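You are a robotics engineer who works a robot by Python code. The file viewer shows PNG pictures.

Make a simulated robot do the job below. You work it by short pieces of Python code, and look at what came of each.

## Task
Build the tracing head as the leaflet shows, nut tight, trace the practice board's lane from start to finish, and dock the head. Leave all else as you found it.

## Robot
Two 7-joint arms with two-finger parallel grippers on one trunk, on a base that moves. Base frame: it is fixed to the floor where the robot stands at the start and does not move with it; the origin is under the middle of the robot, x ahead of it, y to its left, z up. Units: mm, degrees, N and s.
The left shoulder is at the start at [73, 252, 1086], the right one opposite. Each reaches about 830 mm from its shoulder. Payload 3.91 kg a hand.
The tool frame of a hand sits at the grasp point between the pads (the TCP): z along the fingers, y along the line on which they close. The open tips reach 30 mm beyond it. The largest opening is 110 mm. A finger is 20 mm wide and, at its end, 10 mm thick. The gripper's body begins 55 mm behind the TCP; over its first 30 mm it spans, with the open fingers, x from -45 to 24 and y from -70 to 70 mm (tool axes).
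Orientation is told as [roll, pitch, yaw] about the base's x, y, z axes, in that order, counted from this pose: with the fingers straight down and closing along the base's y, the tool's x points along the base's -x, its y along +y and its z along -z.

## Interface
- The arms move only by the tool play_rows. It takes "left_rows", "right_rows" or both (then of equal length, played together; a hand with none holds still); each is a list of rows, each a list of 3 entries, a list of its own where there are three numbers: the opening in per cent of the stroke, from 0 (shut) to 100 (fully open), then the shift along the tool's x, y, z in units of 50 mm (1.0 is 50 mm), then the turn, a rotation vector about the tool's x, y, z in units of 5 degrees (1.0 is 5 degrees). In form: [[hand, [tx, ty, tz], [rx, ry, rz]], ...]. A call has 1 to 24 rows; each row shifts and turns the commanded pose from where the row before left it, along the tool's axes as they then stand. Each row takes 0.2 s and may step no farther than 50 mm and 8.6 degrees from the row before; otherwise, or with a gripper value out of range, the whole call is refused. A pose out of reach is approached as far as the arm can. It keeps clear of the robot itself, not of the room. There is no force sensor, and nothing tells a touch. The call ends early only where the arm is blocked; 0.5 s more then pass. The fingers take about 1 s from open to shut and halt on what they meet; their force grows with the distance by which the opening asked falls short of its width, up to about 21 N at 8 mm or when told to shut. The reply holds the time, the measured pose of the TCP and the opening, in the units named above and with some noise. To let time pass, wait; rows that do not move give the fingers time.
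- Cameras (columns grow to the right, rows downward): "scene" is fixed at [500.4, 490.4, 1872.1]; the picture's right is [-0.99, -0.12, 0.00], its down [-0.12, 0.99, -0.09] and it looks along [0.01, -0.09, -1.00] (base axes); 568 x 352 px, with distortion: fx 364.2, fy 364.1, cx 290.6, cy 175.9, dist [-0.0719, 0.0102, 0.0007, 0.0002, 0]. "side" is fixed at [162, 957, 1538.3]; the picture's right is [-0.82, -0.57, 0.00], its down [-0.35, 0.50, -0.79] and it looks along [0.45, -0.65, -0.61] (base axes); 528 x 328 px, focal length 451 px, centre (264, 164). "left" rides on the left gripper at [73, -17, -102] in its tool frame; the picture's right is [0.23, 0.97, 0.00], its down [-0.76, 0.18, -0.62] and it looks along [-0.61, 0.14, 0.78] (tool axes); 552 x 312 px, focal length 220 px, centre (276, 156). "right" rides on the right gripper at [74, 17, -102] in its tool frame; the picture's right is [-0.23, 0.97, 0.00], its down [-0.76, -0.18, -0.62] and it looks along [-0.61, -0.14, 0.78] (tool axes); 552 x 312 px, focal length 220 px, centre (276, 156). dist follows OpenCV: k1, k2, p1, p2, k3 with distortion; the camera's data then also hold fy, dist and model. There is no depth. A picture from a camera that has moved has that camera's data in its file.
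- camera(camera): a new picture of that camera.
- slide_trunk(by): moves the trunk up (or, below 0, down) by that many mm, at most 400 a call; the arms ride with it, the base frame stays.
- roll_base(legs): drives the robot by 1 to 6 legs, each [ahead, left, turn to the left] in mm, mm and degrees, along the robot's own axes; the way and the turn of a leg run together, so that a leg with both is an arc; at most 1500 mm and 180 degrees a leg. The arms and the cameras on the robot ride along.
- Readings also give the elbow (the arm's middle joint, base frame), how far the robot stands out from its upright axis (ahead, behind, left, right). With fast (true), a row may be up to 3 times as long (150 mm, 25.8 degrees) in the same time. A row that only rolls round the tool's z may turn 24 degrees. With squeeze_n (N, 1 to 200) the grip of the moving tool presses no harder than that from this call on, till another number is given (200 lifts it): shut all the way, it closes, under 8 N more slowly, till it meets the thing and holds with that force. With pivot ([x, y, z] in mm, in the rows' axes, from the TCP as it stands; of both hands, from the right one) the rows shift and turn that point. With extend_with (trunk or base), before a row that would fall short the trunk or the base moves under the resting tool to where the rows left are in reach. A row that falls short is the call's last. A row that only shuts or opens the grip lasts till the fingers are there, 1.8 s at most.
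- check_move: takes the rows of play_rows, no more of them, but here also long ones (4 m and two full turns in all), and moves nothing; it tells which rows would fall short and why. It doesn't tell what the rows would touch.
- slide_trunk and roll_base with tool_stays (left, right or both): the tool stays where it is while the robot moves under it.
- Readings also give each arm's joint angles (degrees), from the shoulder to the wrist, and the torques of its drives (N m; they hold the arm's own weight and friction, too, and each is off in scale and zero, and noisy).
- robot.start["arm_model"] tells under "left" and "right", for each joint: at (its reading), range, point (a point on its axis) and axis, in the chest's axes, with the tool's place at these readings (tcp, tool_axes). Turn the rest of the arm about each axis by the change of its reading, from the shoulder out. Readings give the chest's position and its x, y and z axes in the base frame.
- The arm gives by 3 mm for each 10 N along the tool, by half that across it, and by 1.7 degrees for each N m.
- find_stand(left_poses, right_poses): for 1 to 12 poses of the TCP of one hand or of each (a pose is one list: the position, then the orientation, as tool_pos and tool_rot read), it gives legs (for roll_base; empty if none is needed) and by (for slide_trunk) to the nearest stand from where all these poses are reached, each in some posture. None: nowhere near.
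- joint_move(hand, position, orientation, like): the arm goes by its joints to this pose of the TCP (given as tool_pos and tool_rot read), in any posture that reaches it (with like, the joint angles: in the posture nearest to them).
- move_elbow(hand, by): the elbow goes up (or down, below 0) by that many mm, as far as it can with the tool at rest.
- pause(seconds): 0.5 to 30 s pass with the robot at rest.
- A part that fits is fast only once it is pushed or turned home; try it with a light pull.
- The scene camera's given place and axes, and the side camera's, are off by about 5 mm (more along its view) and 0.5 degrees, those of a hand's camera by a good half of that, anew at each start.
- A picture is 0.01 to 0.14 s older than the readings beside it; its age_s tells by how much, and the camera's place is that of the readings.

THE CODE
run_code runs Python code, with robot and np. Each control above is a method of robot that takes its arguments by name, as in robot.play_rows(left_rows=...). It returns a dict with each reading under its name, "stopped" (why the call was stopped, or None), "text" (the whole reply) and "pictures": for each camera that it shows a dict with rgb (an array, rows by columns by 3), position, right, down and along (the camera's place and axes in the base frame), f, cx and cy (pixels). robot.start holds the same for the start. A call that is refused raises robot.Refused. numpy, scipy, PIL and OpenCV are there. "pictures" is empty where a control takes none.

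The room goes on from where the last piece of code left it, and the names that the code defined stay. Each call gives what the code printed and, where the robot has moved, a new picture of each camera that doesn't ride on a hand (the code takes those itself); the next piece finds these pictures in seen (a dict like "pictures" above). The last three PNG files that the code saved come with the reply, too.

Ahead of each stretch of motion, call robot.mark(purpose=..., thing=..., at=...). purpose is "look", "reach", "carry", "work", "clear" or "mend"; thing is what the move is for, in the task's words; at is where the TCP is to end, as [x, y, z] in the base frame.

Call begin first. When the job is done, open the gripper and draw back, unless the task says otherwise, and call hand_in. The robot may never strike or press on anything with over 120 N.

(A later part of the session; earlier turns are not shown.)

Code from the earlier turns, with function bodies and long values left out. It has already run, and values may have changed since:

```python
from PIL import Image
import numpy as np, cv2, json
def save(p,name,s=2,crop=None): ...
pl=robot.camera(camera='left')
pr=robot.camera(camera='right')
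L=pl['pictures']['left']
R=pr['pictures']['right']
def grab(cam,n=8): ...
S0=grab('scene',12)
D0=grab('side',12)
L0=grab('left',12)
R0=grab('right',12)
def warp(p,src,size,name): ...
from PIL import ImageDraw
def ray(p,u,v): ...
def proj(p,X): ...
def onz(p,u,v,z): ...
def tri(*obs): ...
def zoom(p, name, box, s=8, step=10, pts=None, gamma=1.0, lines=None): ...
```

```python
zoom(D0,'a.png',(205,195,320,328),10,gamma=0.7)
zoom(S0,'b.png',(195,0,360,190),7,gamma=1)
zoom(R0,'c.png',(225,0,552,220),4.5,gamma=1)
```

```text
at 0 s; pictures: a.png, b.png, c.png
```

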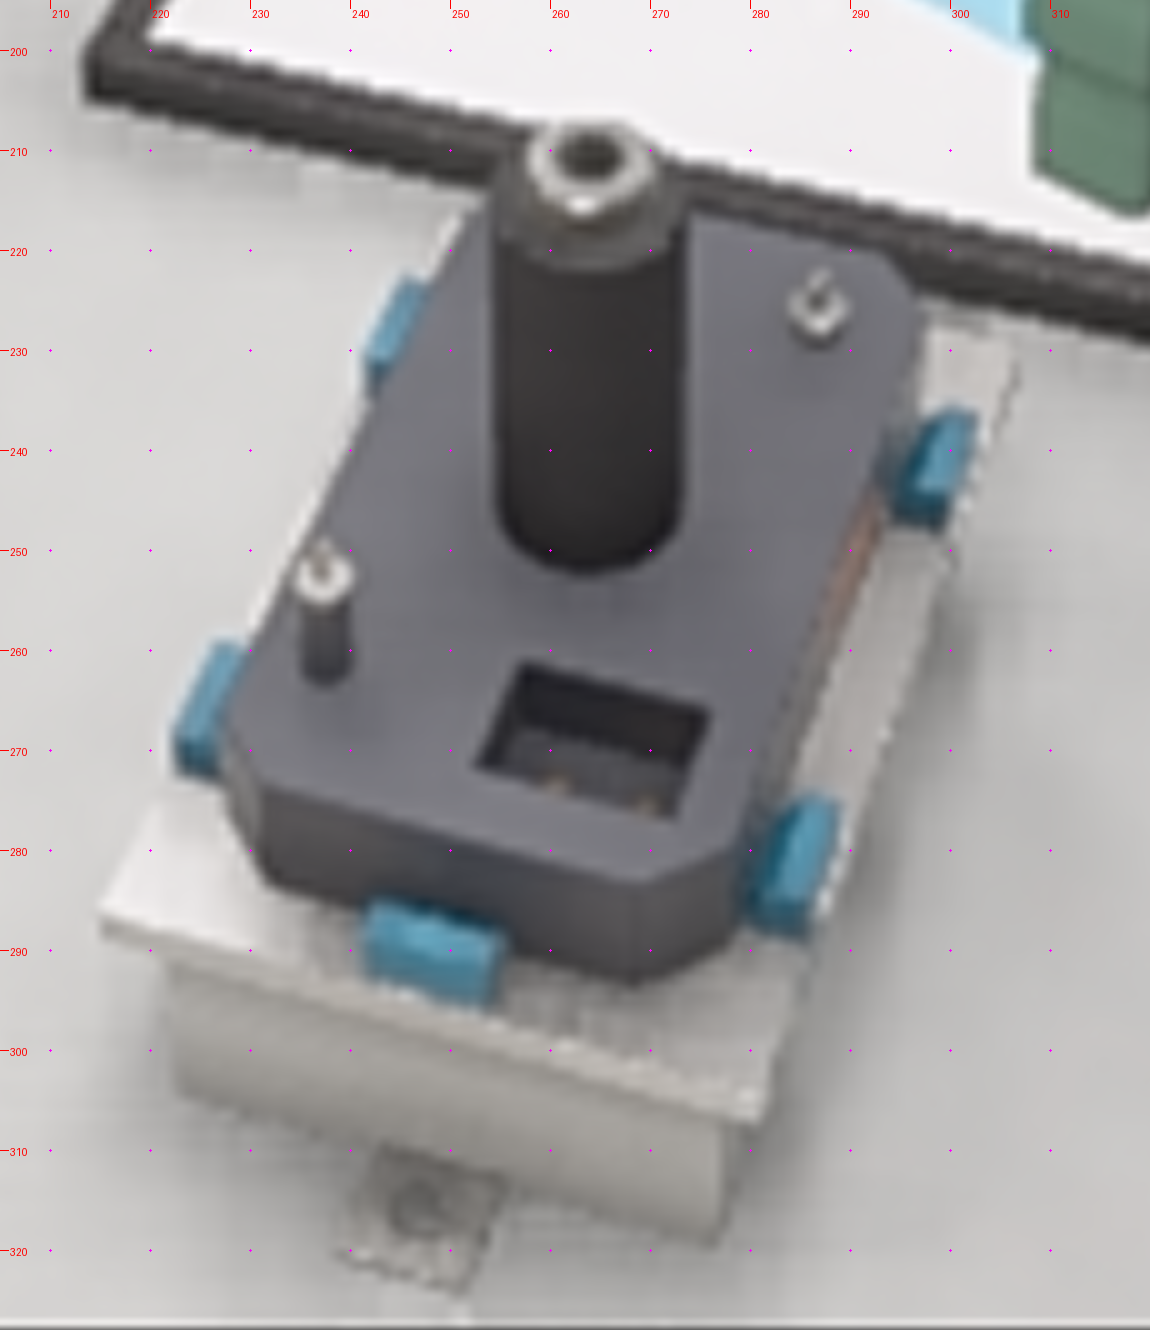

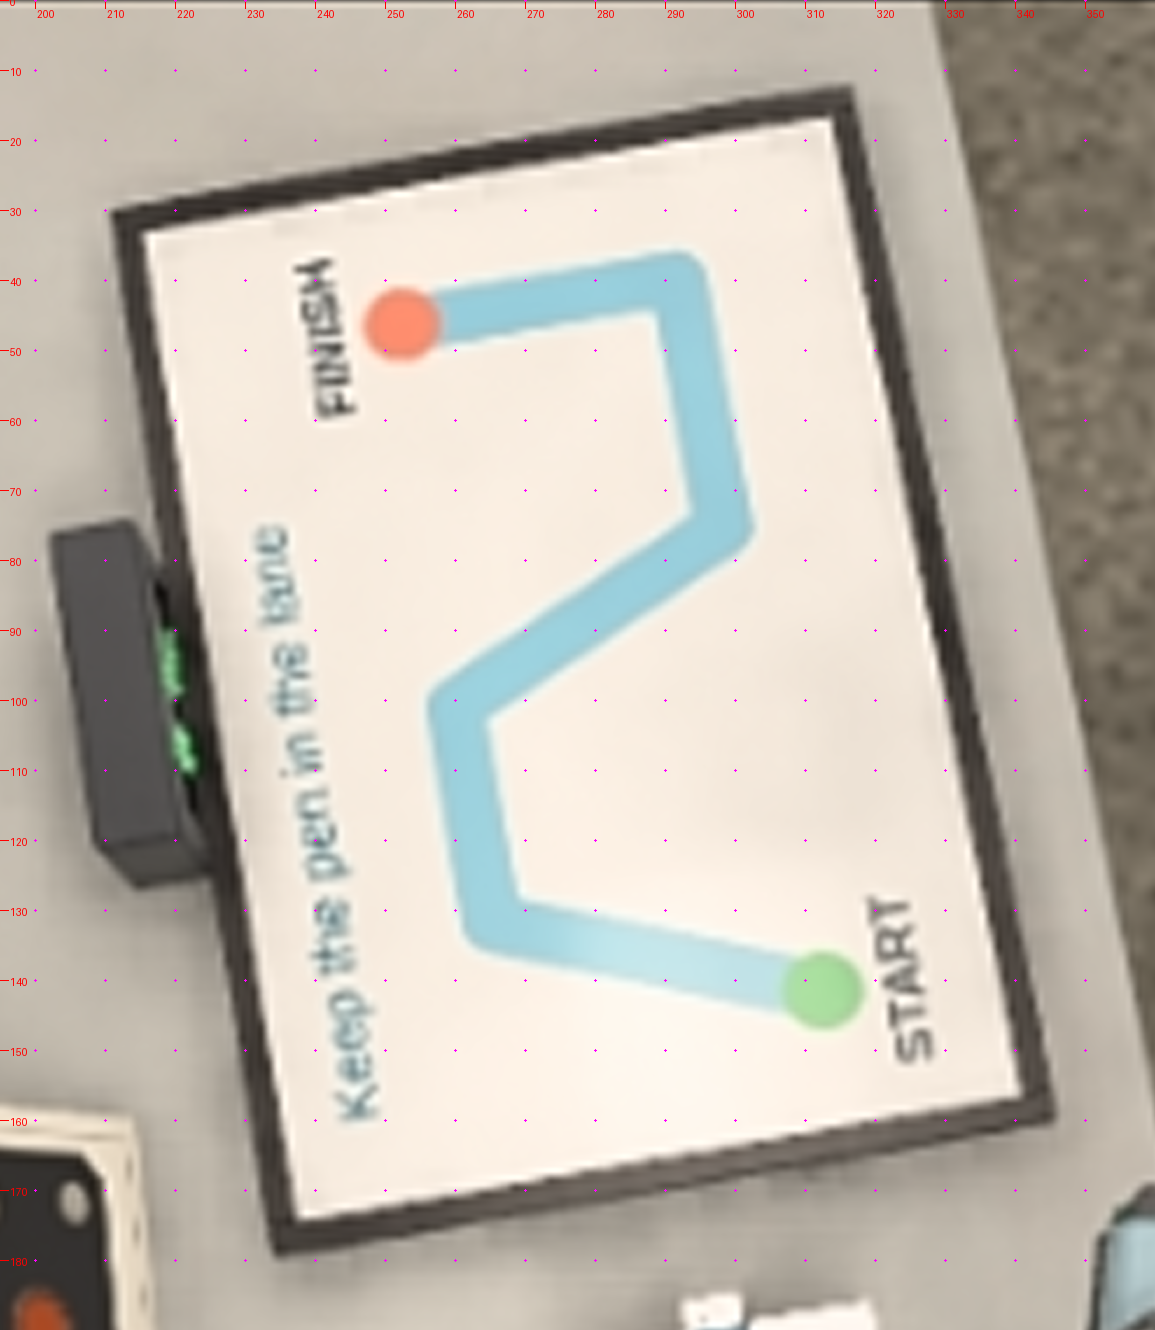

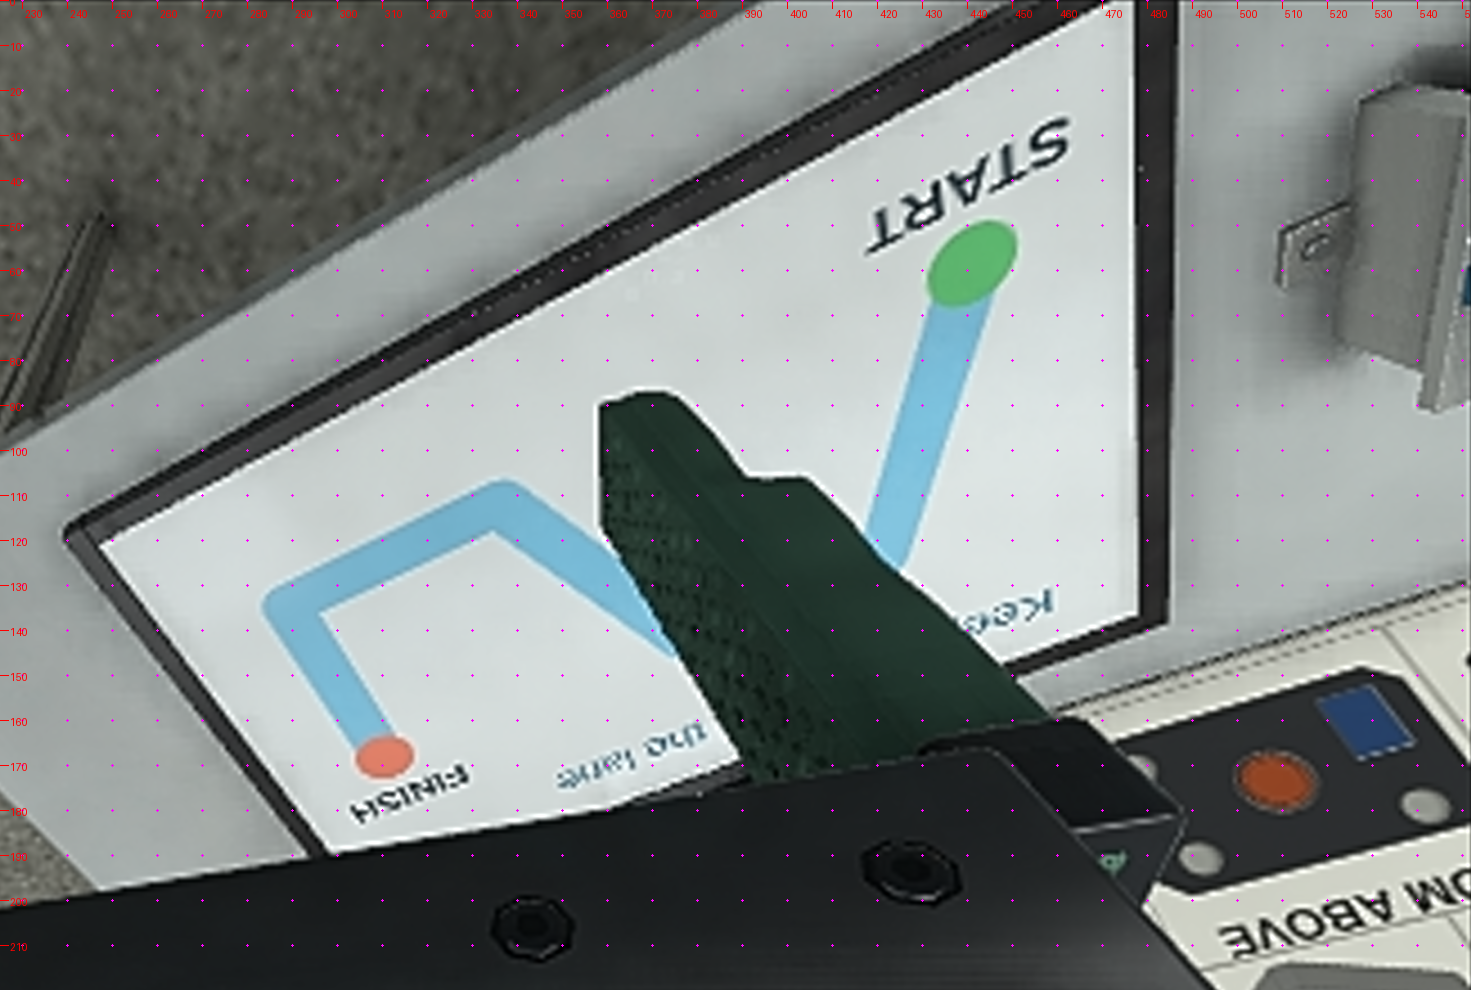

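```python
zoom(L0,'a.png',(0,10,240,200),6,gamma=1)
zoom(D0,'b.png',(205,95,400,245),7,gamma=1)
obs={
'bore':[(L0,299.8,176.3),(S0,305,224),(D0,264,210.7)],
'postA':[(L0,256.6,125),(S0,310.4,200.4),(D0,286.8,225.7)],
'postB':[(L0,262.2,162),(S0,289.6,205.2)],
'postC':[(L0,328.6,160.6),(S0,295.1,245),(D0,237.4,252.4)],
'pk1':[(L0,322,114.7),(S0,320,235.2),(D0,276,266)],
'pk2':[(L0,340,113.8),(S0,321.8,245.2),(D0,272.4,277)],
'pk3':[(L0,337.2,134.6),(S0,307.6,247.7),(D0,252.2,271.6)],
'pk4':[(L0,320.2,135.7),(S0,306,237.6),(D0,257.2,261)],
'ball1':[(L0,434.8,71.2),(S0,341.3,295.3)],
'ball2':[(L0,474,68.8),(S0,345.2,316.2)],
'ball3':[(L0,513.8,66.8),(S0,349,336.8)],
'nut':[(L0,435.8,109.2),(S0,320.7,307.8)],
'bat1':[(L0,476.6,108.2),(S0,327.6,328.2)],
'bat2':[(L0,501.5,103.5),(S0,331.8,340.4)],
'bat3':[(L0,496.3,116.4),(S0,324,343.3)],
'bat4':[(L0,472.6,121.2),(S0,319.6,331)],
'hold1':[(L0,480,146),(S0,308.5,340.5)],
'hold2':[(L0,468,164.6),(S0,292.8,342.6)],
'start':[(R0,441.2,58.7),(S0,312.5,141.4),(L0,154.3,82.7)],
'finish':[(R0,310.4,168.2),(S0,252.4,46.3),(L0,26.4,152),(D0,303.5,123.3)],
'tray1':[(L0,414.8,42.8),(S0,351,280.4)],
}
for k,o in obs.items(): print(k,*tri(*o))
```

```text
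bore [ 465.5  517.3 1025.8] [1.9, 2.2, 2.3]
postA [455.3 458.8 948.2] [2.5, 2.3, 2.7]
postB [504.6 476.9 964.4] [1.9, 1.9]
postC [481.  572.4 964.7] [2.5, 2.7, 2.5]
pk1 [421.8 543.4 943. ] [2.5, 2.9, 3.3]
pk2 [414.2 566.8 944. ] [2.8, 3.1, 2.7]
pk3 [448. 577. 943.] [2.8, 2.8, 2.6]
pk4 [455.1 553.1 942.5] [2.2, 2.3, 2.1]
ball1 [341.5 698.6 884.2] [2.3, 2.3]
ball2 [325.1 752.3 883.7] [2.4, 2.4]
ball3 [309.3 804.8 885.2] [2.4, 2.4]
nut [392.7 736.  889.8] [2.1, 2.1]
bat1 [371.4 781.9 905.7] [2.8, 2.8]
bat2 [356.6 812.2 905.5] [2.3, 2.3]
bat3 [376.  821.3 906.9] [2.4, 2.4]
bat4 [391.3 790.7 908.1] [2.6, 2.6]
hold1 [418.9 810.1 931.8] [2.4, 2.4]
hold2 [456.8 820.2 932.1] [1.6, 1.6]
start [462.7 290.5 868.5] [1.1, 2.9, 2.0]
finish [667.8  32.8 867.8] [1.2, 2.7, 4.3, 4.4]
tray1 [316.1 660.2 862.2] [2.5, 2.5]
at 0 s; pictures: a.png, b.png
```

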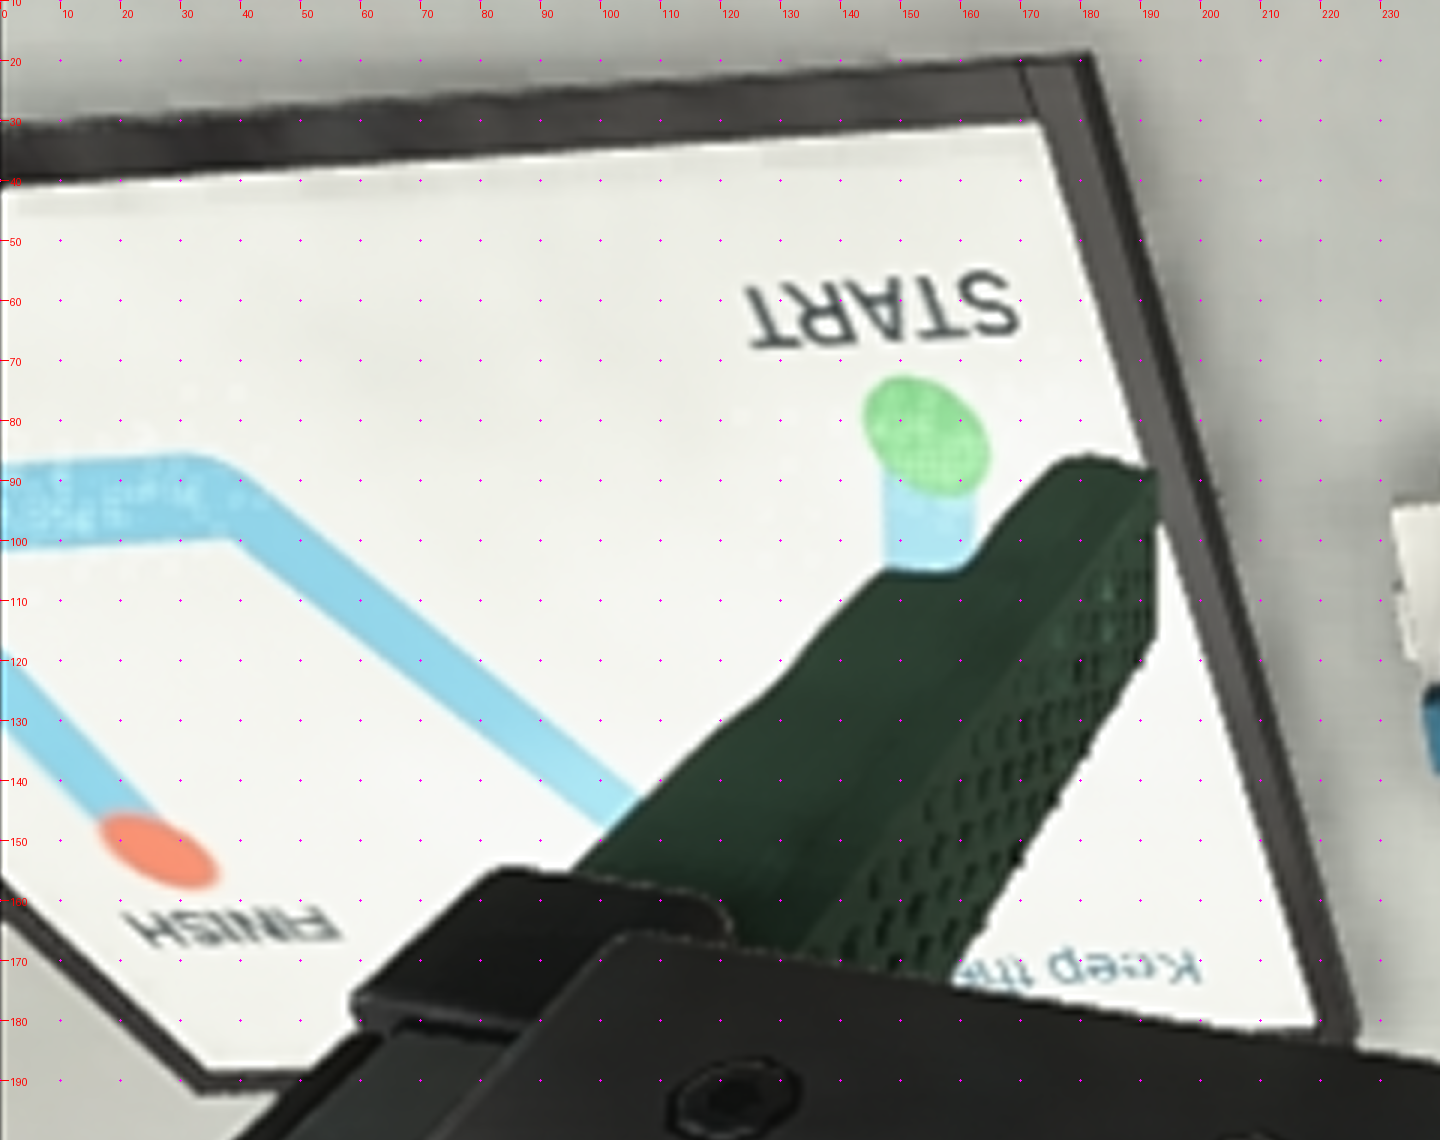

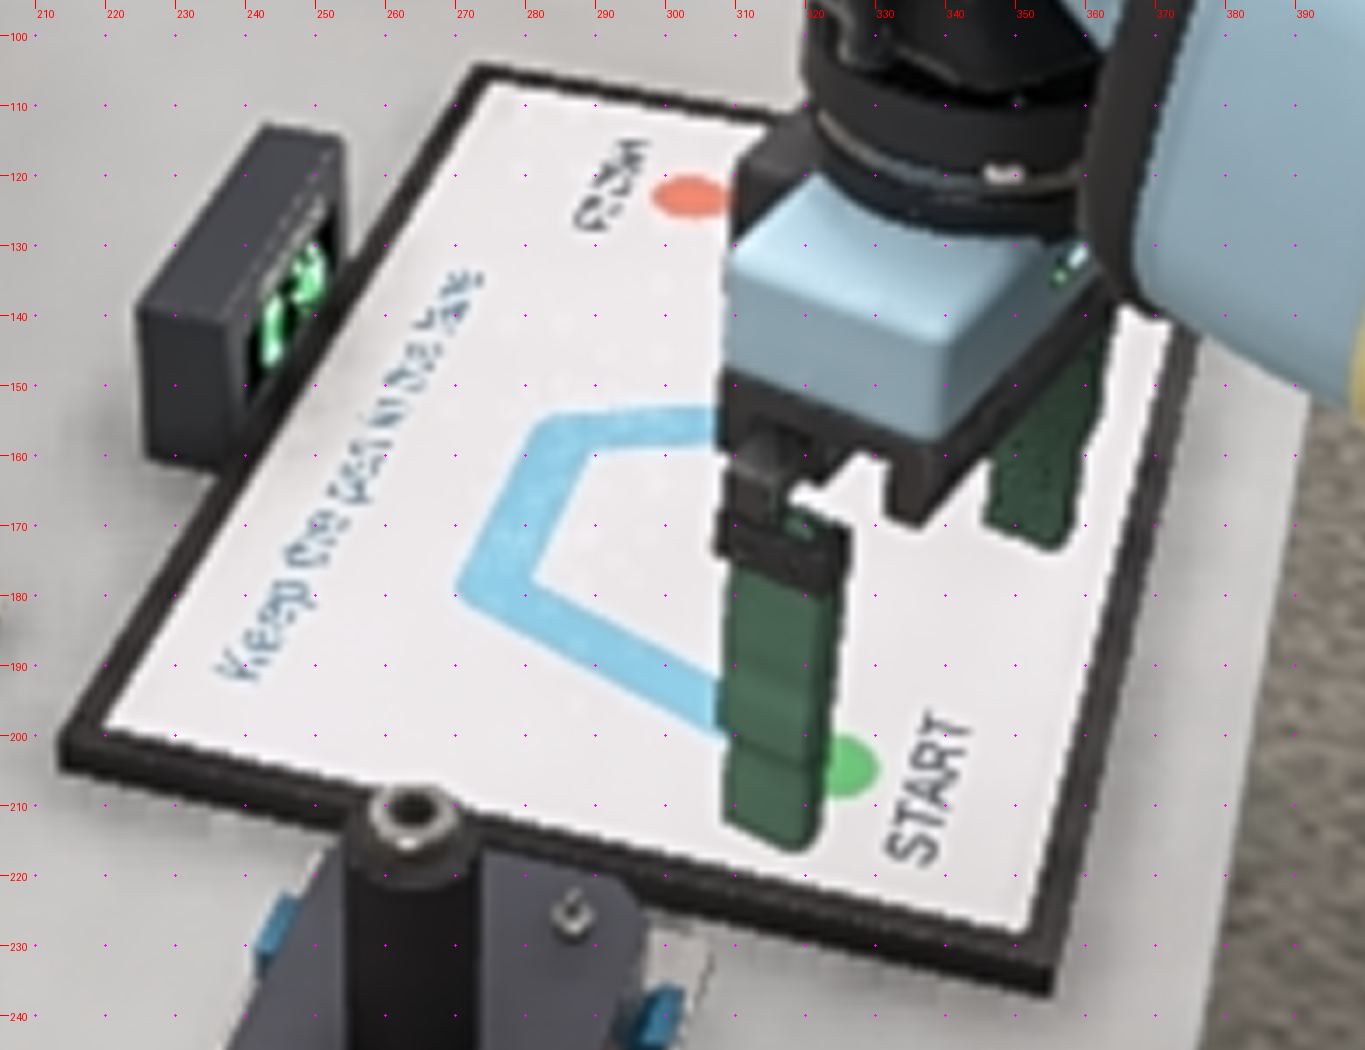

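```python
from scipy.spatial.transform import Rotation as Rot
RB=np.diag([-1.,1,-1])
def Rof(rpy): return Rot.from_euler('xyz',rpy,degrees=True).as_matrix()@RB
def rpyof(R): return Rot.from_matrix(R@RB).as_euler('xyz',degrees=True)
r=robot.camera(camera='left'); print(r.keys())
for i in range(5):
    r=robot.camera(camera='left'); p=r['pictures']['left']; print(p['position'],p['along'],p['right'],r.get('left_tool_pos'),r.get('time'))
P0=np.array(robot.start['left_tool_pos']); Rt0=Rof(robot.start['left_tool_rot'])
print('cam in tool',Rt0.T@(L0['position']-P0),[ (Rt0.T@L0[k]).round(4) for k in('right','down','along')])
for q in [(10,-55,30),(-10,-55,30),(10,55,30),(-10,55,30),(10,65,30),(10,-65,30),(0,0,0),(0,0,30)]:
    print(q,proj(L0,P0+Rt0@np.array(q,float)).round(1),proj(D0,P0+Rt0@np.array(q,float)).round(1))
X,e=tri((S0,338,211.5),(D0,310.3,118)); print('box',Rt0.T@(X-P0),e)
print('edge',onz(L0,510,168,857),onz(L0,552,118,857),onz(L0,470,220,857))
print('pen base',onz(L0,487,156,932))
pb=onz(L0,487,156,932)
for z in (1000,1030,1050,1070): print(z,proj(L0,[pb[0],pb[1],z]))
zoom(S0,'a.png',(330,150,470,290),8,gamma=0.7)
zoom(D0,'b.png',(290,10,440,230),6,gamma=0.7)
warp(D0,[(237,141),(254,114),(254.5,136),(237.5,163)],(800,400),'c.png')
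```

```text
dict_keys(['stopped', 'text', 'taken', 'pictures'])
[ 295.1  446.  1213.4] [ 0.608   0.145  -0.7805] [-0.2302  0.9732  0.0015] None None
[ 295.1  446.  1213.4] [ 0.608   0.145  -0.7805] [-0.2302  0.9732  0.0015] None None
[ 295.1  446.  1213.4] [ 0.608   0.145  -0.7805] [-0.2302  0.9732  0.0015] None None
[ 295.1  446.  1213.4] [ 0.608   0.145  -0.7805] [-0.2302  0.9732  0.0015] None None
[ 295.1  446.  1213.4] [ 0.608   0.145  -0.7805] [-0.2302  0.9732  0.0015] None None
cam in tool [  73.57777355  -18.17099236 -101.55745308] [array([ 0.2285,  0.9736, -0.0023]), array([-0.7623,  0.1774, -0.6224]), array([-0.6055,  0.1439,  0.7826])]
(10, -55, 30) [[194.   91.4]] [[358.1 173.8]]
(-10, -55, 30) [[193.9 119.3]] [[346.8 169.3]]
(10, 55, 30) [[357.7 126.4]] [[325.1 213.1]]
(-10, 55, 30) [[345.6 149. ]] [[313.  207.6]]
(10, 65, 30) [[370.9 129.2]] [[321.7 217.1]]
(10, -65, 30) [[177.2  87.8]] [[360.8 170.6]]
(0, 0, 0) [[277.1 149.2]] [[338.6 174.8]]
(0, 0, 30) [[276.8 122.9]] [[336.6 189.9]]
box [-45.35692533  18.42143205 -92.94224102] [0.2, 0.2]
edge [ 488.78350707 1014.89266141  857.        ] [370.82175636 982.30298183 857.        ] [ 668.51510557 1074.90471852  857.        ]
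pen base [435.03658487 835.21081646 932.        ]
1000 [[523.48290297 186.36258473]]
1030 [[543.8746217  203.36651368]]
1050 [[559.44093934 216.3467123 ]]
1070 [[576.92478804 230.92587185]]
at 0 s; pictures: a.png, b.png, c.png
```

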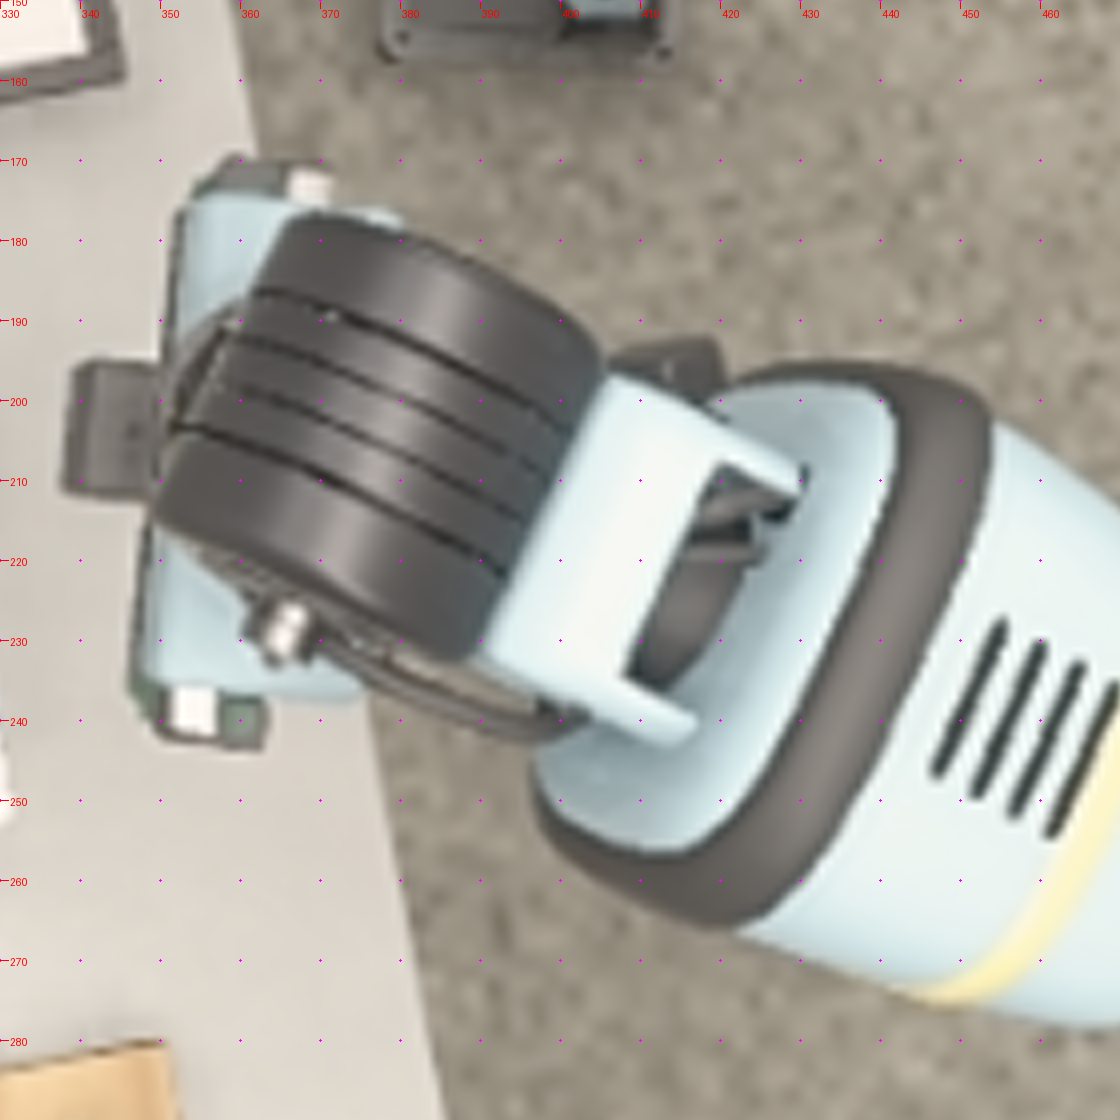

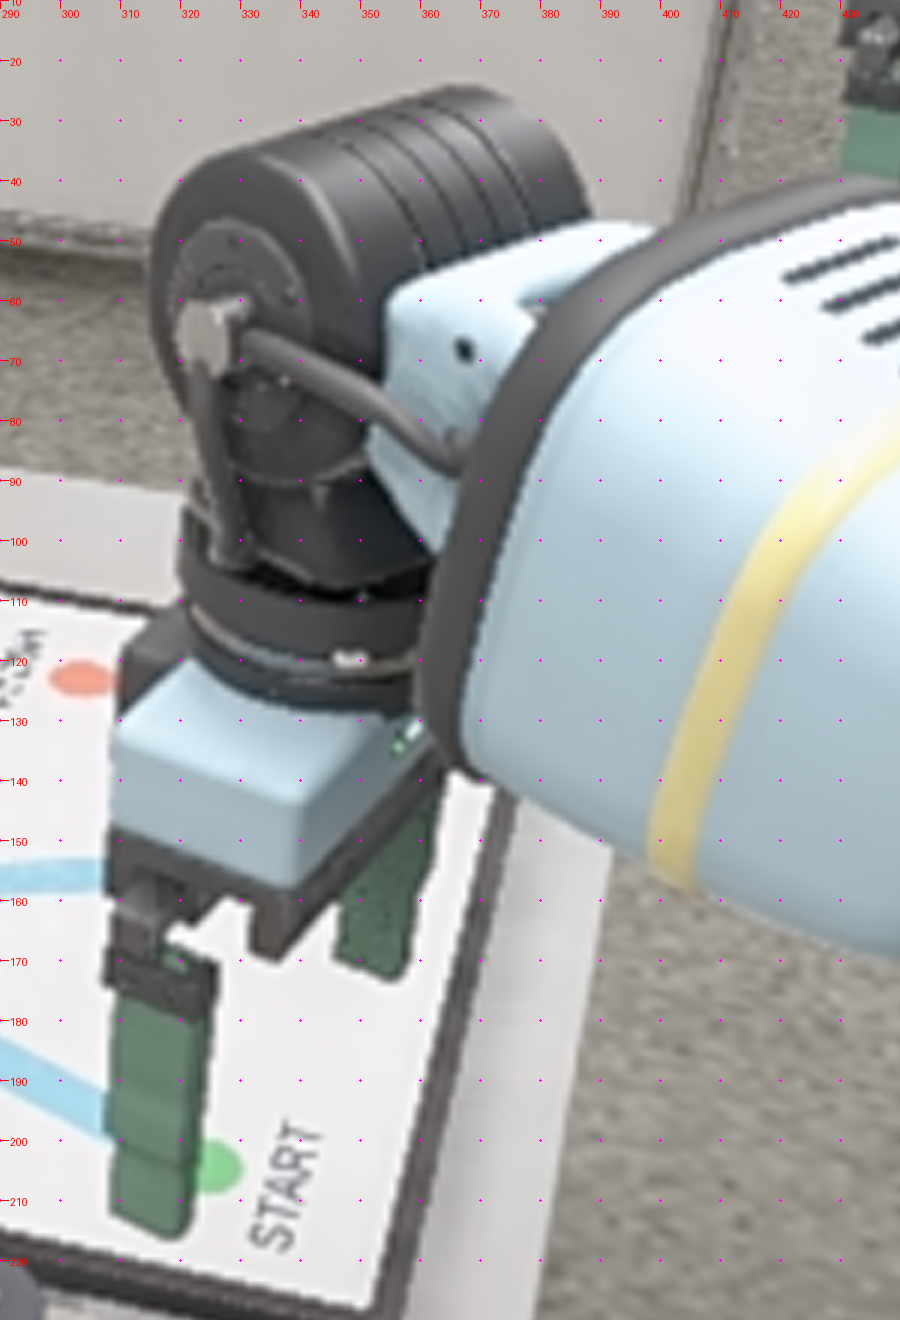

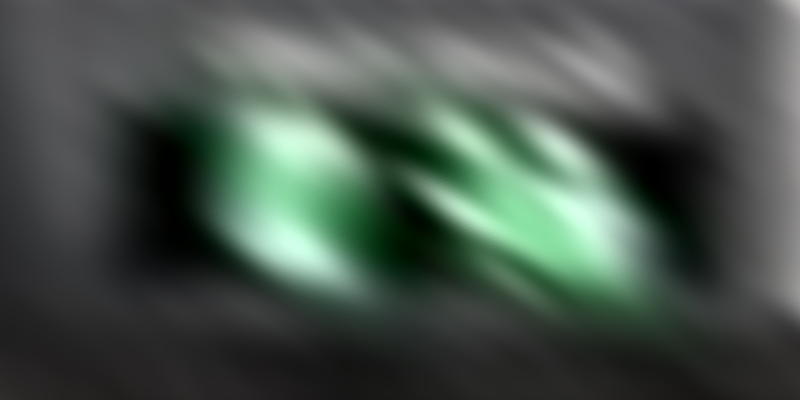

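```python
from scipy.spatial.transform import Slerp
from scipy.interpolate import CubicSpline
CMD={'p':P0.copy(),'R':Rof([0,0,0]),'o':110.}
LAST=robot.start
LOG=[]
def Y(yaw,pitch=0,roll=0): return Rof([roll,pitch,yaw])
def poses2rows(poses,cmd=None):
    cmd=cmd or CMD
    p,R=cmd['p'].copy(),cmd['R'].copy(); rows=[]
    for q,Q,o in poses:
        t=R.T@(np.array(q,float)-p)/50; w=np.degrees(Rot.from_matrix(R.T@Q).as_rotvec())/5
        rows.append([float(np.clip(o/1.1,0,100)),[float(x) for x in t],[float(x) for x in w]])
        p,R=np.array(q,float),Q
    return rows
def path(wps,R1=None,o1=None,vmax=40,wmax=7.5,n=None,rad=30,rspan=(0,1),ospan=(0,0.8),cmd=None,ease=0.25):
    """rounded polyline from the commanded pose through wps; turn and opening run along the way"""
    cmd=cmd or CMD
    pts=[cmd['p']]+[np.array(w,float) for w in wps]
    dense=[pts[0]]
    for i in range(1,len(pts)-1):
        a,b,c=pts[i-1],pts[i],pts[i+1]; la,lc=np.linalg.norm(b-a),np.linalg.norm(c-b)
        ra=min(rad,la*(1 if i==1 else .5)); rc=min(rad,lc*(1 if i==len(pts)-2 else .5))
        s=b+(a-b)/la*ra; e=b+(c-b)/lc*rc
        for t in np.linspace(0,1,20): dense.append((1-t)**2*s+2*t*(1-t)*b+t*t*e)
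    dense.append(pts[-1]); dense=np.array(dense)
    sl=np.r_[0,np.cumsum(np.linalg.norm(np.diff(dense,axis=0),axis=1)+1e-9)]
    R1=cmd['R'] if R1 is None else R1; o1=cmd['o'] if o1 is None else o1
    rv=Rot.from_matrix(cmd['R'].T@R1).as_rotvec(); ang=np.degrees(np.linalg.norm(rv))
    if n is None: n=int(max(2,np.ceil(max(sl[-1]/vmax,ang/wmax/(rspan[1]-rspan[0]))/(1-ease))))
    t=np.linspace(0,1,2001); v=np.minimum(1,np.minimum(t,1-t)/max(ease,1e-6)); s=np.cumsum(v); s=(s-s[0])/(s[-1]-s[0])
    out=[]
    for k in range(1,n+1):
        f=np.interp(k/n,t,s)
        q=np.array([np.interp(f*sl[-1],sl,dense[:,j]) for j in range(3)])
        fr=np.clip((f-rspan[0])/(rspan[1]-rspan[0]),0,1); fo=np.clip((f-ospan[0])/(ospan[1]-ospan[0]),0,1)
        out.append((q,cmd['R']@Rot.from_rotvec(rv*fr).as_matrix(),cmd['o']+(o1-cmd['o'])*fo))
    return out
def report(r):
    p=np.array(r['left_tool_pos']);R=Rof(r['left_tool_rot'])
    print('t',r['time'],'stop',r['stopped'],'pos',p,'rot',r['left_tool_rot'],'open',r['left_opening'])
    print('  meas-cmd',(p-CMD['p']).round(2),np.degrees(Rot.from_matrix(R@CMD['R'].T).as_rotvec()).round(2),'q',r['left_joint angles'],'tq',r['left_joint torques'])
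def play(poses,quiet=False,**kw):
    global LAST
    for i in range(0,len(poses),24):
        ch=poses[i:i+24]
        r=robot.play_rows(left_rows=poses2rows(ch),**kw)
        CMD['p'],CMD['R'],CMD['o']=np.array(ch[-1][0],float),ch[-1][1],ch[-1][2]
        LAST=r; LOG.append((dict(CMD),{k:v for k,v in r.items() if k!='pictures'}))
        if not quiet or r['stopped']: report(r)
        if r['stopped']: print(r['text']); break
    return r
def check(poses,cmd=None):
    r=robot.check_move(left_rows=poses2rows(poses,cmd)); print(r['text'])
def snap(cam='left',n=6):
    p=grab(cam,n); h='right' if cam=='right' else 'left'
    p['tp']=np.array(LAST[h+'_tool_pos']); p['tR']=Rof(LAST[h+'_tool_rot']); p['cam']=cam; p['cp']=CMD['p'].copy(); p['cR']=CMD['R'].copy(); p['open']=LAST[h+'_opening']
    return p
for p,c in((L0,'left'),(R0,'right'),(S0,'scene'),(D0,'side')):
    h='right' if c=='right' else 'left'
    p['tp']=np.array(LAST[h+'_tool_pos']); p['tR']=Rof(LAST[h+'_tool_rot']); p['cam']=c;p['cp']=CMD['p'].copy(); p['cR']=CMD['R'].copy(); p['open']=110
# long check of the whole job's key poses
check([((372,801,990),Y(26),55),((372,801,915),Y(26),55),((372,801,1060),Y(26),55),((435,560,1060),Y(-74),55),((435,560,985),Y(-74),55)])
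check([((465,517,1112),Y(16),55),((465,517,1010),Y(16),55),((465,517,1060),Y(16),55),((463,290,1060),Y(16),55),((463,290,970),Y(16),55),((595,285,970),Y(16),55),((620,195,970),Y(16),55),((525,105,970),Y(16),55),((555,0,970),Y(16),55),((668,33,970),Y(16),55)])
check([((435,835,1112),Y(16),55),((435,835,1200),Y(16),55),((465,517,1230),Y(16),55)])
```

```text
left hand would fall short: row 3 (row 3: the arm is stretched; short by 11.0 mm and 0.0 degrees; another posture of the arm reaches the last pose; with extend_with the robot looks for a place from which the rows are in reach)
left hand would fall short: row 7, 8, 9, 10 (row 7: joint 2 at its end (1 is at the shoulder); short by 34.0 mm and 0.0 degrees; another posture of the arm reaches the last pose; with extend_with the robot looks for a place from which the rows are in reach)
left hand would fall short: row 1, 2, 3 (row 1: the arm is stretched; short by 88.0 mm and 4.0 degrees; another posture of the arm reaches the last pose; with extend_with the robot looks for a place from which the rows are in reach)
at 0 s; pictures: scene, side
```

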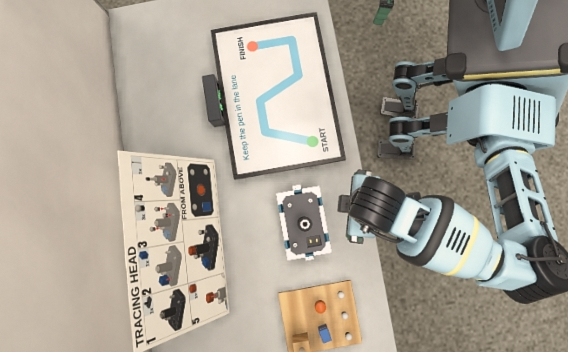

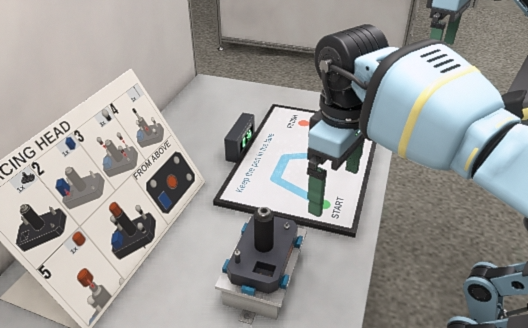

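```python
for uv in [(328,0),(345,95),(361,168),(386,290),(397,350)]: print(onz(S0,*uv,857).round(0))
print('knee',tri((S0,396,125),(D0,470,275)), 'foot',onz(S0,378,155,0))
Lp=[[435,835,1150,0,0,16],[372,801,915,0,0,26],[435,560,985,0,0,-74],[465,517,1230,0,0,16],[309,805,910,0,0,16],[505,477,1010,0,0,16]]
Rp=[[465,517,1060,0,0,16],[668,33,990,0,0,16],[555,0,970,0,0,16],[463,290,970,0,0,16]]
for kw in (dict(left_poses=Lp),dict(left_poses=Lp,right_poses=Rp),dict(left_poses=Lp+Rp)):
    r=robot.find_stand(**kw); print(r['text'])
AM=robot.start['arm_model']
for h in('left','right'):
    P=np.array(AM[h]['point']); print(h,np.linalg.norm(P[3]-P[1]),np.linalg.norm(P[5]-P[3]),np.linalg.norm(np.array(AM[h]['tcp'])-P[5]))
```

```text
[ 463. -142.  857.]
[384. 145. 857.]
[318. 350. 857.]
[214. 678. 857.]
[166. 836. 857.]
knee (array([170.5, 167. , 712.1]), [21.1, 21.1]) foot [8.15325172e+01 1.53286553e+02 2.27373675e-13]
legs: [[150.0, 150.0, 0.0]]
by: 100.0
legs: [[150.0, 300.0, 0.0], [0.0, 0.0, 15.0]]
by: 100.0
legs: [[150.0, 75.0, 0.0]]
by: 100.0
left 334.2059993477077 308.70887580372545 190.00402627312928
right 334.13783084230374 308.6153269038983 189.95286257385015
at 0 s; pictures: scene, side
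```

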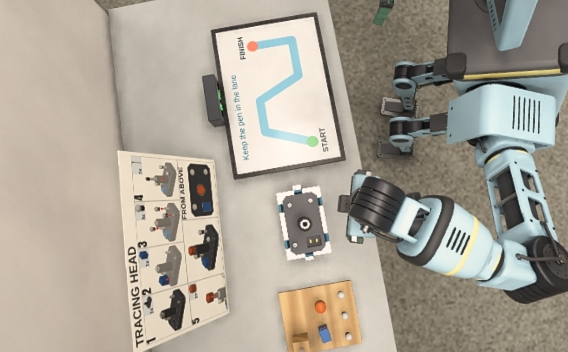

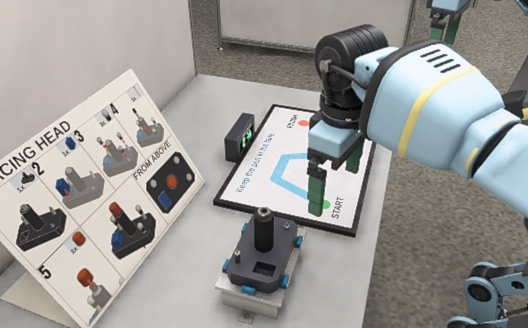

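```python
from scipy.optimize import least_squares
def fk(h,q):
    m=AM[h]; R=np.eye(3); t=np.zeros(3); pts=[]
    for i in range(7):
        a=np.array(m['axis'][i]); a=a/np.linalg.norm(a); c=np.array(m['point'][i])
        pts.append(R@c+t)
        Ri=Rot.from_rotvec(a*np.radians(q[i]-m['at'][i])).as_matrix()
        t=t+R@(c-Ri@c); R=R@Ri
    return R@np.array(m['tcp'])+t, R@np.array(m['tool_axes']).T, pts
def chest_of(r): return np.array(r['chest position']),np.array(r['chest axes']).T
cp,cR=chest_of(robot.start)
p,R,pts=fk('left',robot.start['left_joint angles']); print(cp+cR@p,rpyof(cR@R),cp+cR@pts[3])
def ik(h,ch,pos,R,q0):
    cp,cR=ch; rg=np.array(AM[h]['range']); mid=rg.mean(1); half=(rg[:,1]-rg[:,0])/2
    def f(q):
        p,Q,_=fk(h,q)
        return np.r_[(cp+cR@p-pos),300*Rot.from_matrix((cR@Q)@R.T).as_rotvec(),1.0*((q-mid)/half)**4,0.002*(q-q0)]
    s=least_squares(f,np.clip(q0,rg[:,0]+.1,rg[:,1]-.1),bounds=(rg[:,0],rg[:,1]),max_nfev=60)
    return s.x,np.linalg.norm(s.fun[:6]),cp+cR@fk(h,s.x)[2][3]
def stand(x,y,hd,dz,ch=None):
    cp,cR=ch or chest_of(robot.start); Z=Rot.from_euler('z',hd,degrees=True).as_matrix()
    return Z@cp+[x,y,dz],Z@cR
Lk=[(372,801,915,26),(435,560,1050,-74),(435,560,985,-74),(341,698,905,16),(309,805,905,16),(505,477,1000,16),(435,835,1045,16),(435,835,1160,16),(465,517,1235,16),(393,736,900,16),(465,517,1060,106),(465,517,1060,-74)]
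Rk=[(465,517,1100,16),(465,517,1000,16),(463,290,970,16),(620,195,970,16),(555,0,970,16),(668,33,970,16)]
for st in [(20,300,16.5,0),(20,300,16.5,100),(40,250,16.5,100)]:
    print(st); ch=stand(*st)
    for h,K in(('left',Lk),('right',Rk)):
        q=np.array(robot.start[h+'_joint angles'])
        for k in K:
            q,e,el=ik(h,ch,np.array(k[:3]),Y(k[3]),q); print(' ',h,k,q.round(0),round(e,1),el.round(0))
```

```text
[ 368.68057424  465.09596019 1111.84311081] [ 0.07304092 -0.17674378  0.10474758] [  74.00116471  543.37692325 1250.39744286]
(20, 300, 16.5, 0)
  left (372, 801, 915, 26) [-18. 120.  40. 107. 105. -73.  46.] 0.0 [  84.  874. 1188.]
  left (435, 560, 1050, -74) [-34. 147.  84. 103. 113. -93. -21.] 0.0 [ 230.  789. 1211.]
  left (435, 560, 985, -74) [-37. 146.  78. 108. 108. -85. -19.] 0.0 [ 234.  794. 1191.]
  left (341, 698, 905, 16) [-23. 122.  48. 125. 100. -72.  57.] 0.0 [ 101.  870. 1186.]
  left (309, 805, 905, 16) [ -3. 111.  25. 119. 101. -73.  37.] 0.0 [  23.  883. 1181.]
  left (505, 477, 1000, 16) [-46. 147.  90. 106. 102. -85.  73.] 85.0 [ 249.  794. 1154.]
  left (435, 835, 1045, 16) [-19. 129.  55.  83. 114. -91.  24.] 0.0 [ 127.  849. 1219.]
  left (435, 835, 1160, 16) [ -11.  137.   55.   68.  120. -103.   17.] 0.0 [ 138.  816. 1267.]
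  left (465, 517, 1235, 16) [ -19.  147.   90.   91.  125. -101.   64.] 83.9 [ 190.  777. 1275.]
  left (393, 736, 900, 16) [-28. 125.  51. 111. 102. -72.  48.] 0.0 [ 126.  865. 1177.]
  left (465, 517, 1060, 106) [-37. 147.  90. 104. 110. -93. 161.] 44.0 [ 236.  790. 1195.]
  left (465, 517, 1060, -74) [-66. 117.  58. 144. 164.  66. 172.] 455.6 [ 100.  885. 1049.]
  right (465, 517, 1100, 16) [ 148.   -4.  -92.   66.  -63.   97. -108.] 0.0 [ 426.  216. 1237.]
  right (465, 517, 1000, 16) [ 138.   -2.  -95.   75.  -72.   89. -103.] 0.0 [ 453.  209. 1184.]
  right (463, 290, 970, 16) [136.  38. -94. 119. -77.  89. -99.] 0.0 [ 471.  -19. 1159.]
  right (620, 195, 970, 16) [ 135.   47.  -97.   94.  -80.   92. -133.] 0.0 [ 456.  -66. 1143.]
  right (555, 0, 970, 16) [ 129.   80.  -86.  112.  -84.  101. -147.] 0.0 [ 333. -206. 1100.]
  right (668, 33, 970, 16) [ 134.   62.  -96.   84.  -84.   96. -157.] 0.0 [ 413. -136. 1124.]
(20, 300, 16.5, 100)
  left (372, 801, 915, 26) [-31. 122.  37. 106.  98. -59.  48.] 0.0 [ 114.  875. 1257.]
  left (435, 560, 1050, -74) [-40. 146.  76. 109. 104. -82. -18.] 0.0 [ 239.  796. 1274.]
  left (435, 560, 985, -74) [-47. 147.  73. 110.  97. -77. -16.] 0.0 [ 249.  798. 1240.]
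  left (341, 698, 905, 16) [-35. 126.  42. 122.  88. -60.  62.] 0.0 [ 137.  868. 1252.]
  left (309, 805, 905, 16) [-21. 113.  26. 116.  91. -59.  41.] 0.0 [  57.  887. 1254.]
  left (505, 477, 1000, 16) [-59. 147.  90. 107.  90. -82.  74.] 81.2 [ 256.  796. 1187.]
  left (435, 835, 1045, 16) [-28. 126.  53.  88. 108. -80.  27.] 0.0 [ 131.  863. 1280.]
  left (435, 835, 1160, 16) [-18. 130.  54.  81. 115. -92.  23.] 0.0 [ 127.  845. 1327.]
  left (465, 517, 1235, 16) [-29. 147.  90.  99. 118. -96.  68.] 56.9 [ 218.  785. 1335.]
  left (393, 736, 900, 16) [-39. 129.  46. 108.  94. -60.  50.] 0.0 [ 156.  861. 1244.]
  left (465, 517, 1060, 106) [-50. 147.  90. 108.  98. -89. 164.] 35.3 [ 253.  795. 1231.]
  left (465, 517, 1060, -74) [-66. 112.  50. 144. 164.  58. 172.] 414.4 [  68.  891. 1149.]
  right (465, 517, 1100, 16) [ 138.   -2.  -95.   75.  -72.   89. -103.] 0.0 [ 453.  209. 1283.]
  right (465, 517, 1000, 16) [ 127.   -1.  -98.   79.  -82.   84. -100.] 0.0 [ 466.  210. 1220.]
  right (463, 290, 970, 16) [125.  38. -99. 121. -91.  83. -97.] 0.0 [ 481.  -15. 1200.]
  right (620, 195, 970, 16) [ 123.   48.  -97.   96.  -89.   84. -132.] 0.0 [ 461.  -67. 1190.]
  right (555, 0, 970, 16) [ 113.   81.  -86.  113.  -93.   87. -148.] 0.0 [ 329. -209. 1177.]
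  right (668, 33, 970, 16) [ 120.   63.  -93.   86.  -90.   86. -156.] 0.0 [ 413. -139. 1182.]
(40, 250, 16.5, 100)
  left (372, 801, 915, 26) [-26. 118.  31. 102. 100. -59.  39.] 0.0 [ 105.  832. 1257.]
  left (435, 560, 1050, -74) [-35. 138.  70. 113. 105. -80. -24.] 0.0 [ 219.  775. 1286.]
  left (435, 560, 985, -74) [-41. 139.  66. 114.  98. -74. -22.] 0.0 [ 230.  776. 1256.]
  left (341, 698, 905, 16) [-28. 119.  34. 121.  89. -59.  53.] 0.0 [ 113.  830. 1256.]
  left (309, 805, 905, 16) [-14. 108.  19. 112.  93. -61.  30.] 0.0 [  41.  842. 1245.]
  left (505, 477, 1000, 16) [-59. 147.  90. 105.  90. -86.  71.] 37.7 [ 276.  746. 1188.]
  left (435, 835, 1045, 16) [-25. 123.  48.  85. 109. -80.  19.] 0.0 [ 130.  820. 1279.]
  left (435, 835, 1160, 16) [-14. 127.  48.  77. 116. -92.  15.] 0.0 [ 129.  802. 1327.]
  left (465, 517, 1235, 16) [ -29.  147.   90.   95.  117. -102.   65.] 16.1 [ 238.  735. 1335.]
  left (393, 736, 900, 16) [-35. 123.  40. 107.  95. -59.  42.] 0.0 [ 142.  824. 1247.]
  left (465, 517, 1060, 106) [-38. 147.  74. 106. 106. -82. 159.] 0.0 [ 258.  743. 1287.]
  left (465, 517, 1060, -74) [-40. 146.  77. 106. 105. -84. -21.] 0.0 [ 259.  746. 1277.]
  right (465, 517, 1100, 16) [ 138.  -12.  -94.   64.  -72.   91. -104.] 0.0 [ 447.  209. 1277.]
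  right (465, 517, 1000, 16) [ 126.  -11.  -96.   68.  -83.   85. -101.] 0.0 [ 461.  209. 1211.]
  right (463, 290, 970, 16) [ 125.   29. -100.  117.  -90.   82.  -91.] 0.0 [ 512.  -11. 1205.]
  right (620, 195, 970, 16) [ 123.   42.  -98.   97.  -89.   84. -125.] 0.0 [ 494.  -85. 1194.]
  right (555, 0, 970, 16) [ 116.   77.  -89.  119.  -93.   87. -137.] 0.0 [ 369. -246. 1177.]
  right (668, 33, 970, 16) [ 121.   60.  -95.   92.  -90.   86. -147.] 0.0 [ 443. -177. 1184.]
at 0 s; pictures: none, as the robot has not moved
```

```python
robot.mark(purpose='reach',thing='battery',at=[369,464,1212])
r=robot.slide_trunk(by=100); LAST=r; print(r['text'])
```

```text
time: 1.8
left_tool_pos: [371.8, 466.4, 1211.3]
left_tool_rot: [0.0, -0.1, 0.1]
left_opening: 110.0
left_joint angles: [21.3, 117.8, 14.5, 104.6, 120.8, -96.0, 19.8]
left_joint torques: [8.7, 12.99, 8.13, -2.31, 0.07, -0.08, -0.08]
left_elbow: [76.0, 541.3, 1354.3]
right_tool_pos: [367.1, 15.6, 1276.4]
right_tool_rot: [0.0, 0.0, 0.0]
right_opening: 110.1
right_joint angles: [132.1, 5.9, -65.3, 89.2, -66.8, 115.3, -86.7]
right_joint torques: [15.92, 0.42, 7.2, -2.62, -0.13, -0.01, -0.05]
right_elbow: [353.9, -256.5, 1324.4]
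trunk travel left (down, up): [-450.0, 64.0]
robot x, y, heading: [2.0, -1.5, 0.0]
stands out: [437.0, 280.0, 619.0, 326.0]
chest position: [28.0, 0.1, 1198.7]
chest axes: [[0.9348, -0.0001, -0.3551], [0.0, 1.0, -0.0002], [0.3551, 0.0001, 0.9348]]
at 2 s; pictures: scene, side
```

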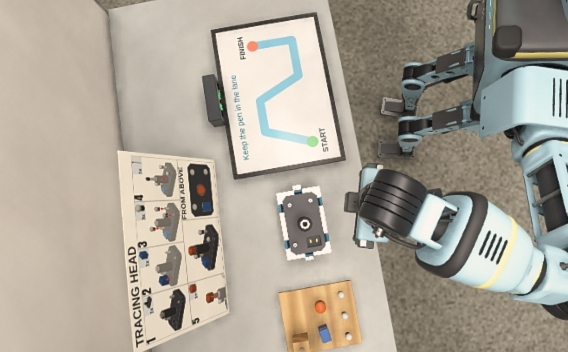

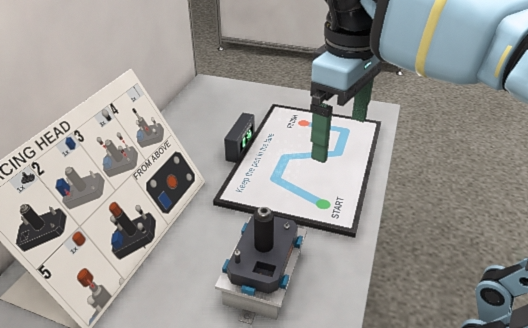

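```python
CMD['p']=np.array(LAST['left_tool_pos']); 
L1=snap('left'); R1=snap('right'); D1=snap('side',10); S1=snap('scene',10)
save(L1,'a.png',2.5); save(R1,'b.png',2.5); zoom(D1,'c.png',(400,230,528,328),8)
ch0=chest_of(LAST); ch0=(ch0[0]-[2,-1.5,0],ch0[1])
def margin(h,ch,K,q):
    rg=np.array(AM[h]['range']); out=[]
    for k in K:
        q2,e,el=ik(h,ch,np.array(k[:3]),Y(k[3]),q)
        m=np.minimum(q2-rg[:,0],rg[:,1]-q2)
        out.append((round(float(m.min())),int(m.argmin())+1,round(e)))
        if e<1:q=q2
    return out
Lk=[(372,801,915,26),(435,560,985,-74),(505,477,1000,16),(455,459,985,16),(435,835,1160,16),(465,517,1230,16),(465,517,1060,16)]
Rk=[(465,517,1100,16),(465,517,1000,16),(463,290,970,16),(555,0,970,16),(668,33,970,16)]
for st in [(30,200,0,0),(90,230,14,0),(100,210,12,0),(80,260,8,0),(110,200,16.5,0),(90,250,5,0),(60,300,16.5,0)]:
    ch=stand(*st,ch=ch0); n=np.array([.953,.304])
    Z=Rot.from_euler('z',st[2],degrees=True).as_matrix()[:2,:2]
    print(st,'knee clear',round(410-n@(np.array(st[:2])+Z@[170,170])))
    print('  L',margin('left',ch,Lk,np.array(LAST['left_joint angles'])))
    print('  R',margin('right',ch,Rk,np.array(LAST['right_joint angles'])))
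```

```text
(30, 200, 0, 0) knee clear 107
  L [(46, 2, 0), (19, 6, 0), (29, 6, 0), (26, 4, 0), (2, 6, 0), (8, 6, 0), (23, 6, 0)]
  R [(0, 2, 97), (0, 2, 95), (21, 2, 0), (31, 7, 0), (11, 7, 0)]
(90, 230, 14, 0) knee clear 74
  L [(35, 2, 0), (14, 2, 0), (0, 2, 0), (1, 2, 0), (25, 2, 0), (5, 2, 0), (8, 2, 0)]
  R [(2, 2, 0), (3, 2, 0), (30, 4, 0), (22, 4, 0), (30, 7, 0)]
(100, 210, 12, 0) knee clear 65
  L [(41, 4, 0), (20, 2, 0), (5, 2, 0), (6, 2, 0), (25, 6, 0), (10, 2, 0), (14, 2, 0)]
  R [(0, 2, 19), (0, 2, 16), (34, 4, 0), (22, 4, 0), (32, 6, 0)]
(80, 260, 8, 0) knee clear 58
  L [(32, 4, 0), (19, 6, 0), (31, 6, 0), (24, 4, 0), (5, 6, 0), (13, 6, 0), (26, 4, 0)]
  R [(0, 2, 0), (1, 2, 0), (32, 4, 0), (30, 4, 0), (23, 7, 0)]
(110, 200, 16.5, 0) knee clear 71
  L [(35, 2, 0), (16, 2, 0), (2, 2, 0), (4, 2, 0), (24, 2, 0), (7, 2, 0), (11, 2, 0)]
  R [(0, 2, 4), (0, 2, 1), (30, 4, 0), (16, 4, 0), (31, 6, 0)]
(90, 250, 5, 0) knee clear 45
  L [(31, 4, 0), (14, 4, 0), (29, 4, 0), (18, 4, 0), (1, 6, 0), (11, 6, 0), (21, 4, 0)]
  R [(0, 2, 21), (0, 2, 19), (35, 4, 0), (30, 4, 0), (24, 7, 0)]
(60, 300, 16.5, 0) knee clear 88
  L [(24, 2, 0), (1, 2, 0), (0, 2, 70), (0, 2, 61), (19, 2, 0), (0, 2, 43), (0, 2, 24)]
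  R [(20, 2, 0), (20, 2, 0), (22, 4, 0), (27, 7, 0), (18, 7, 0)]
at 2 s; pictures: a.png, b.png, c.png
```

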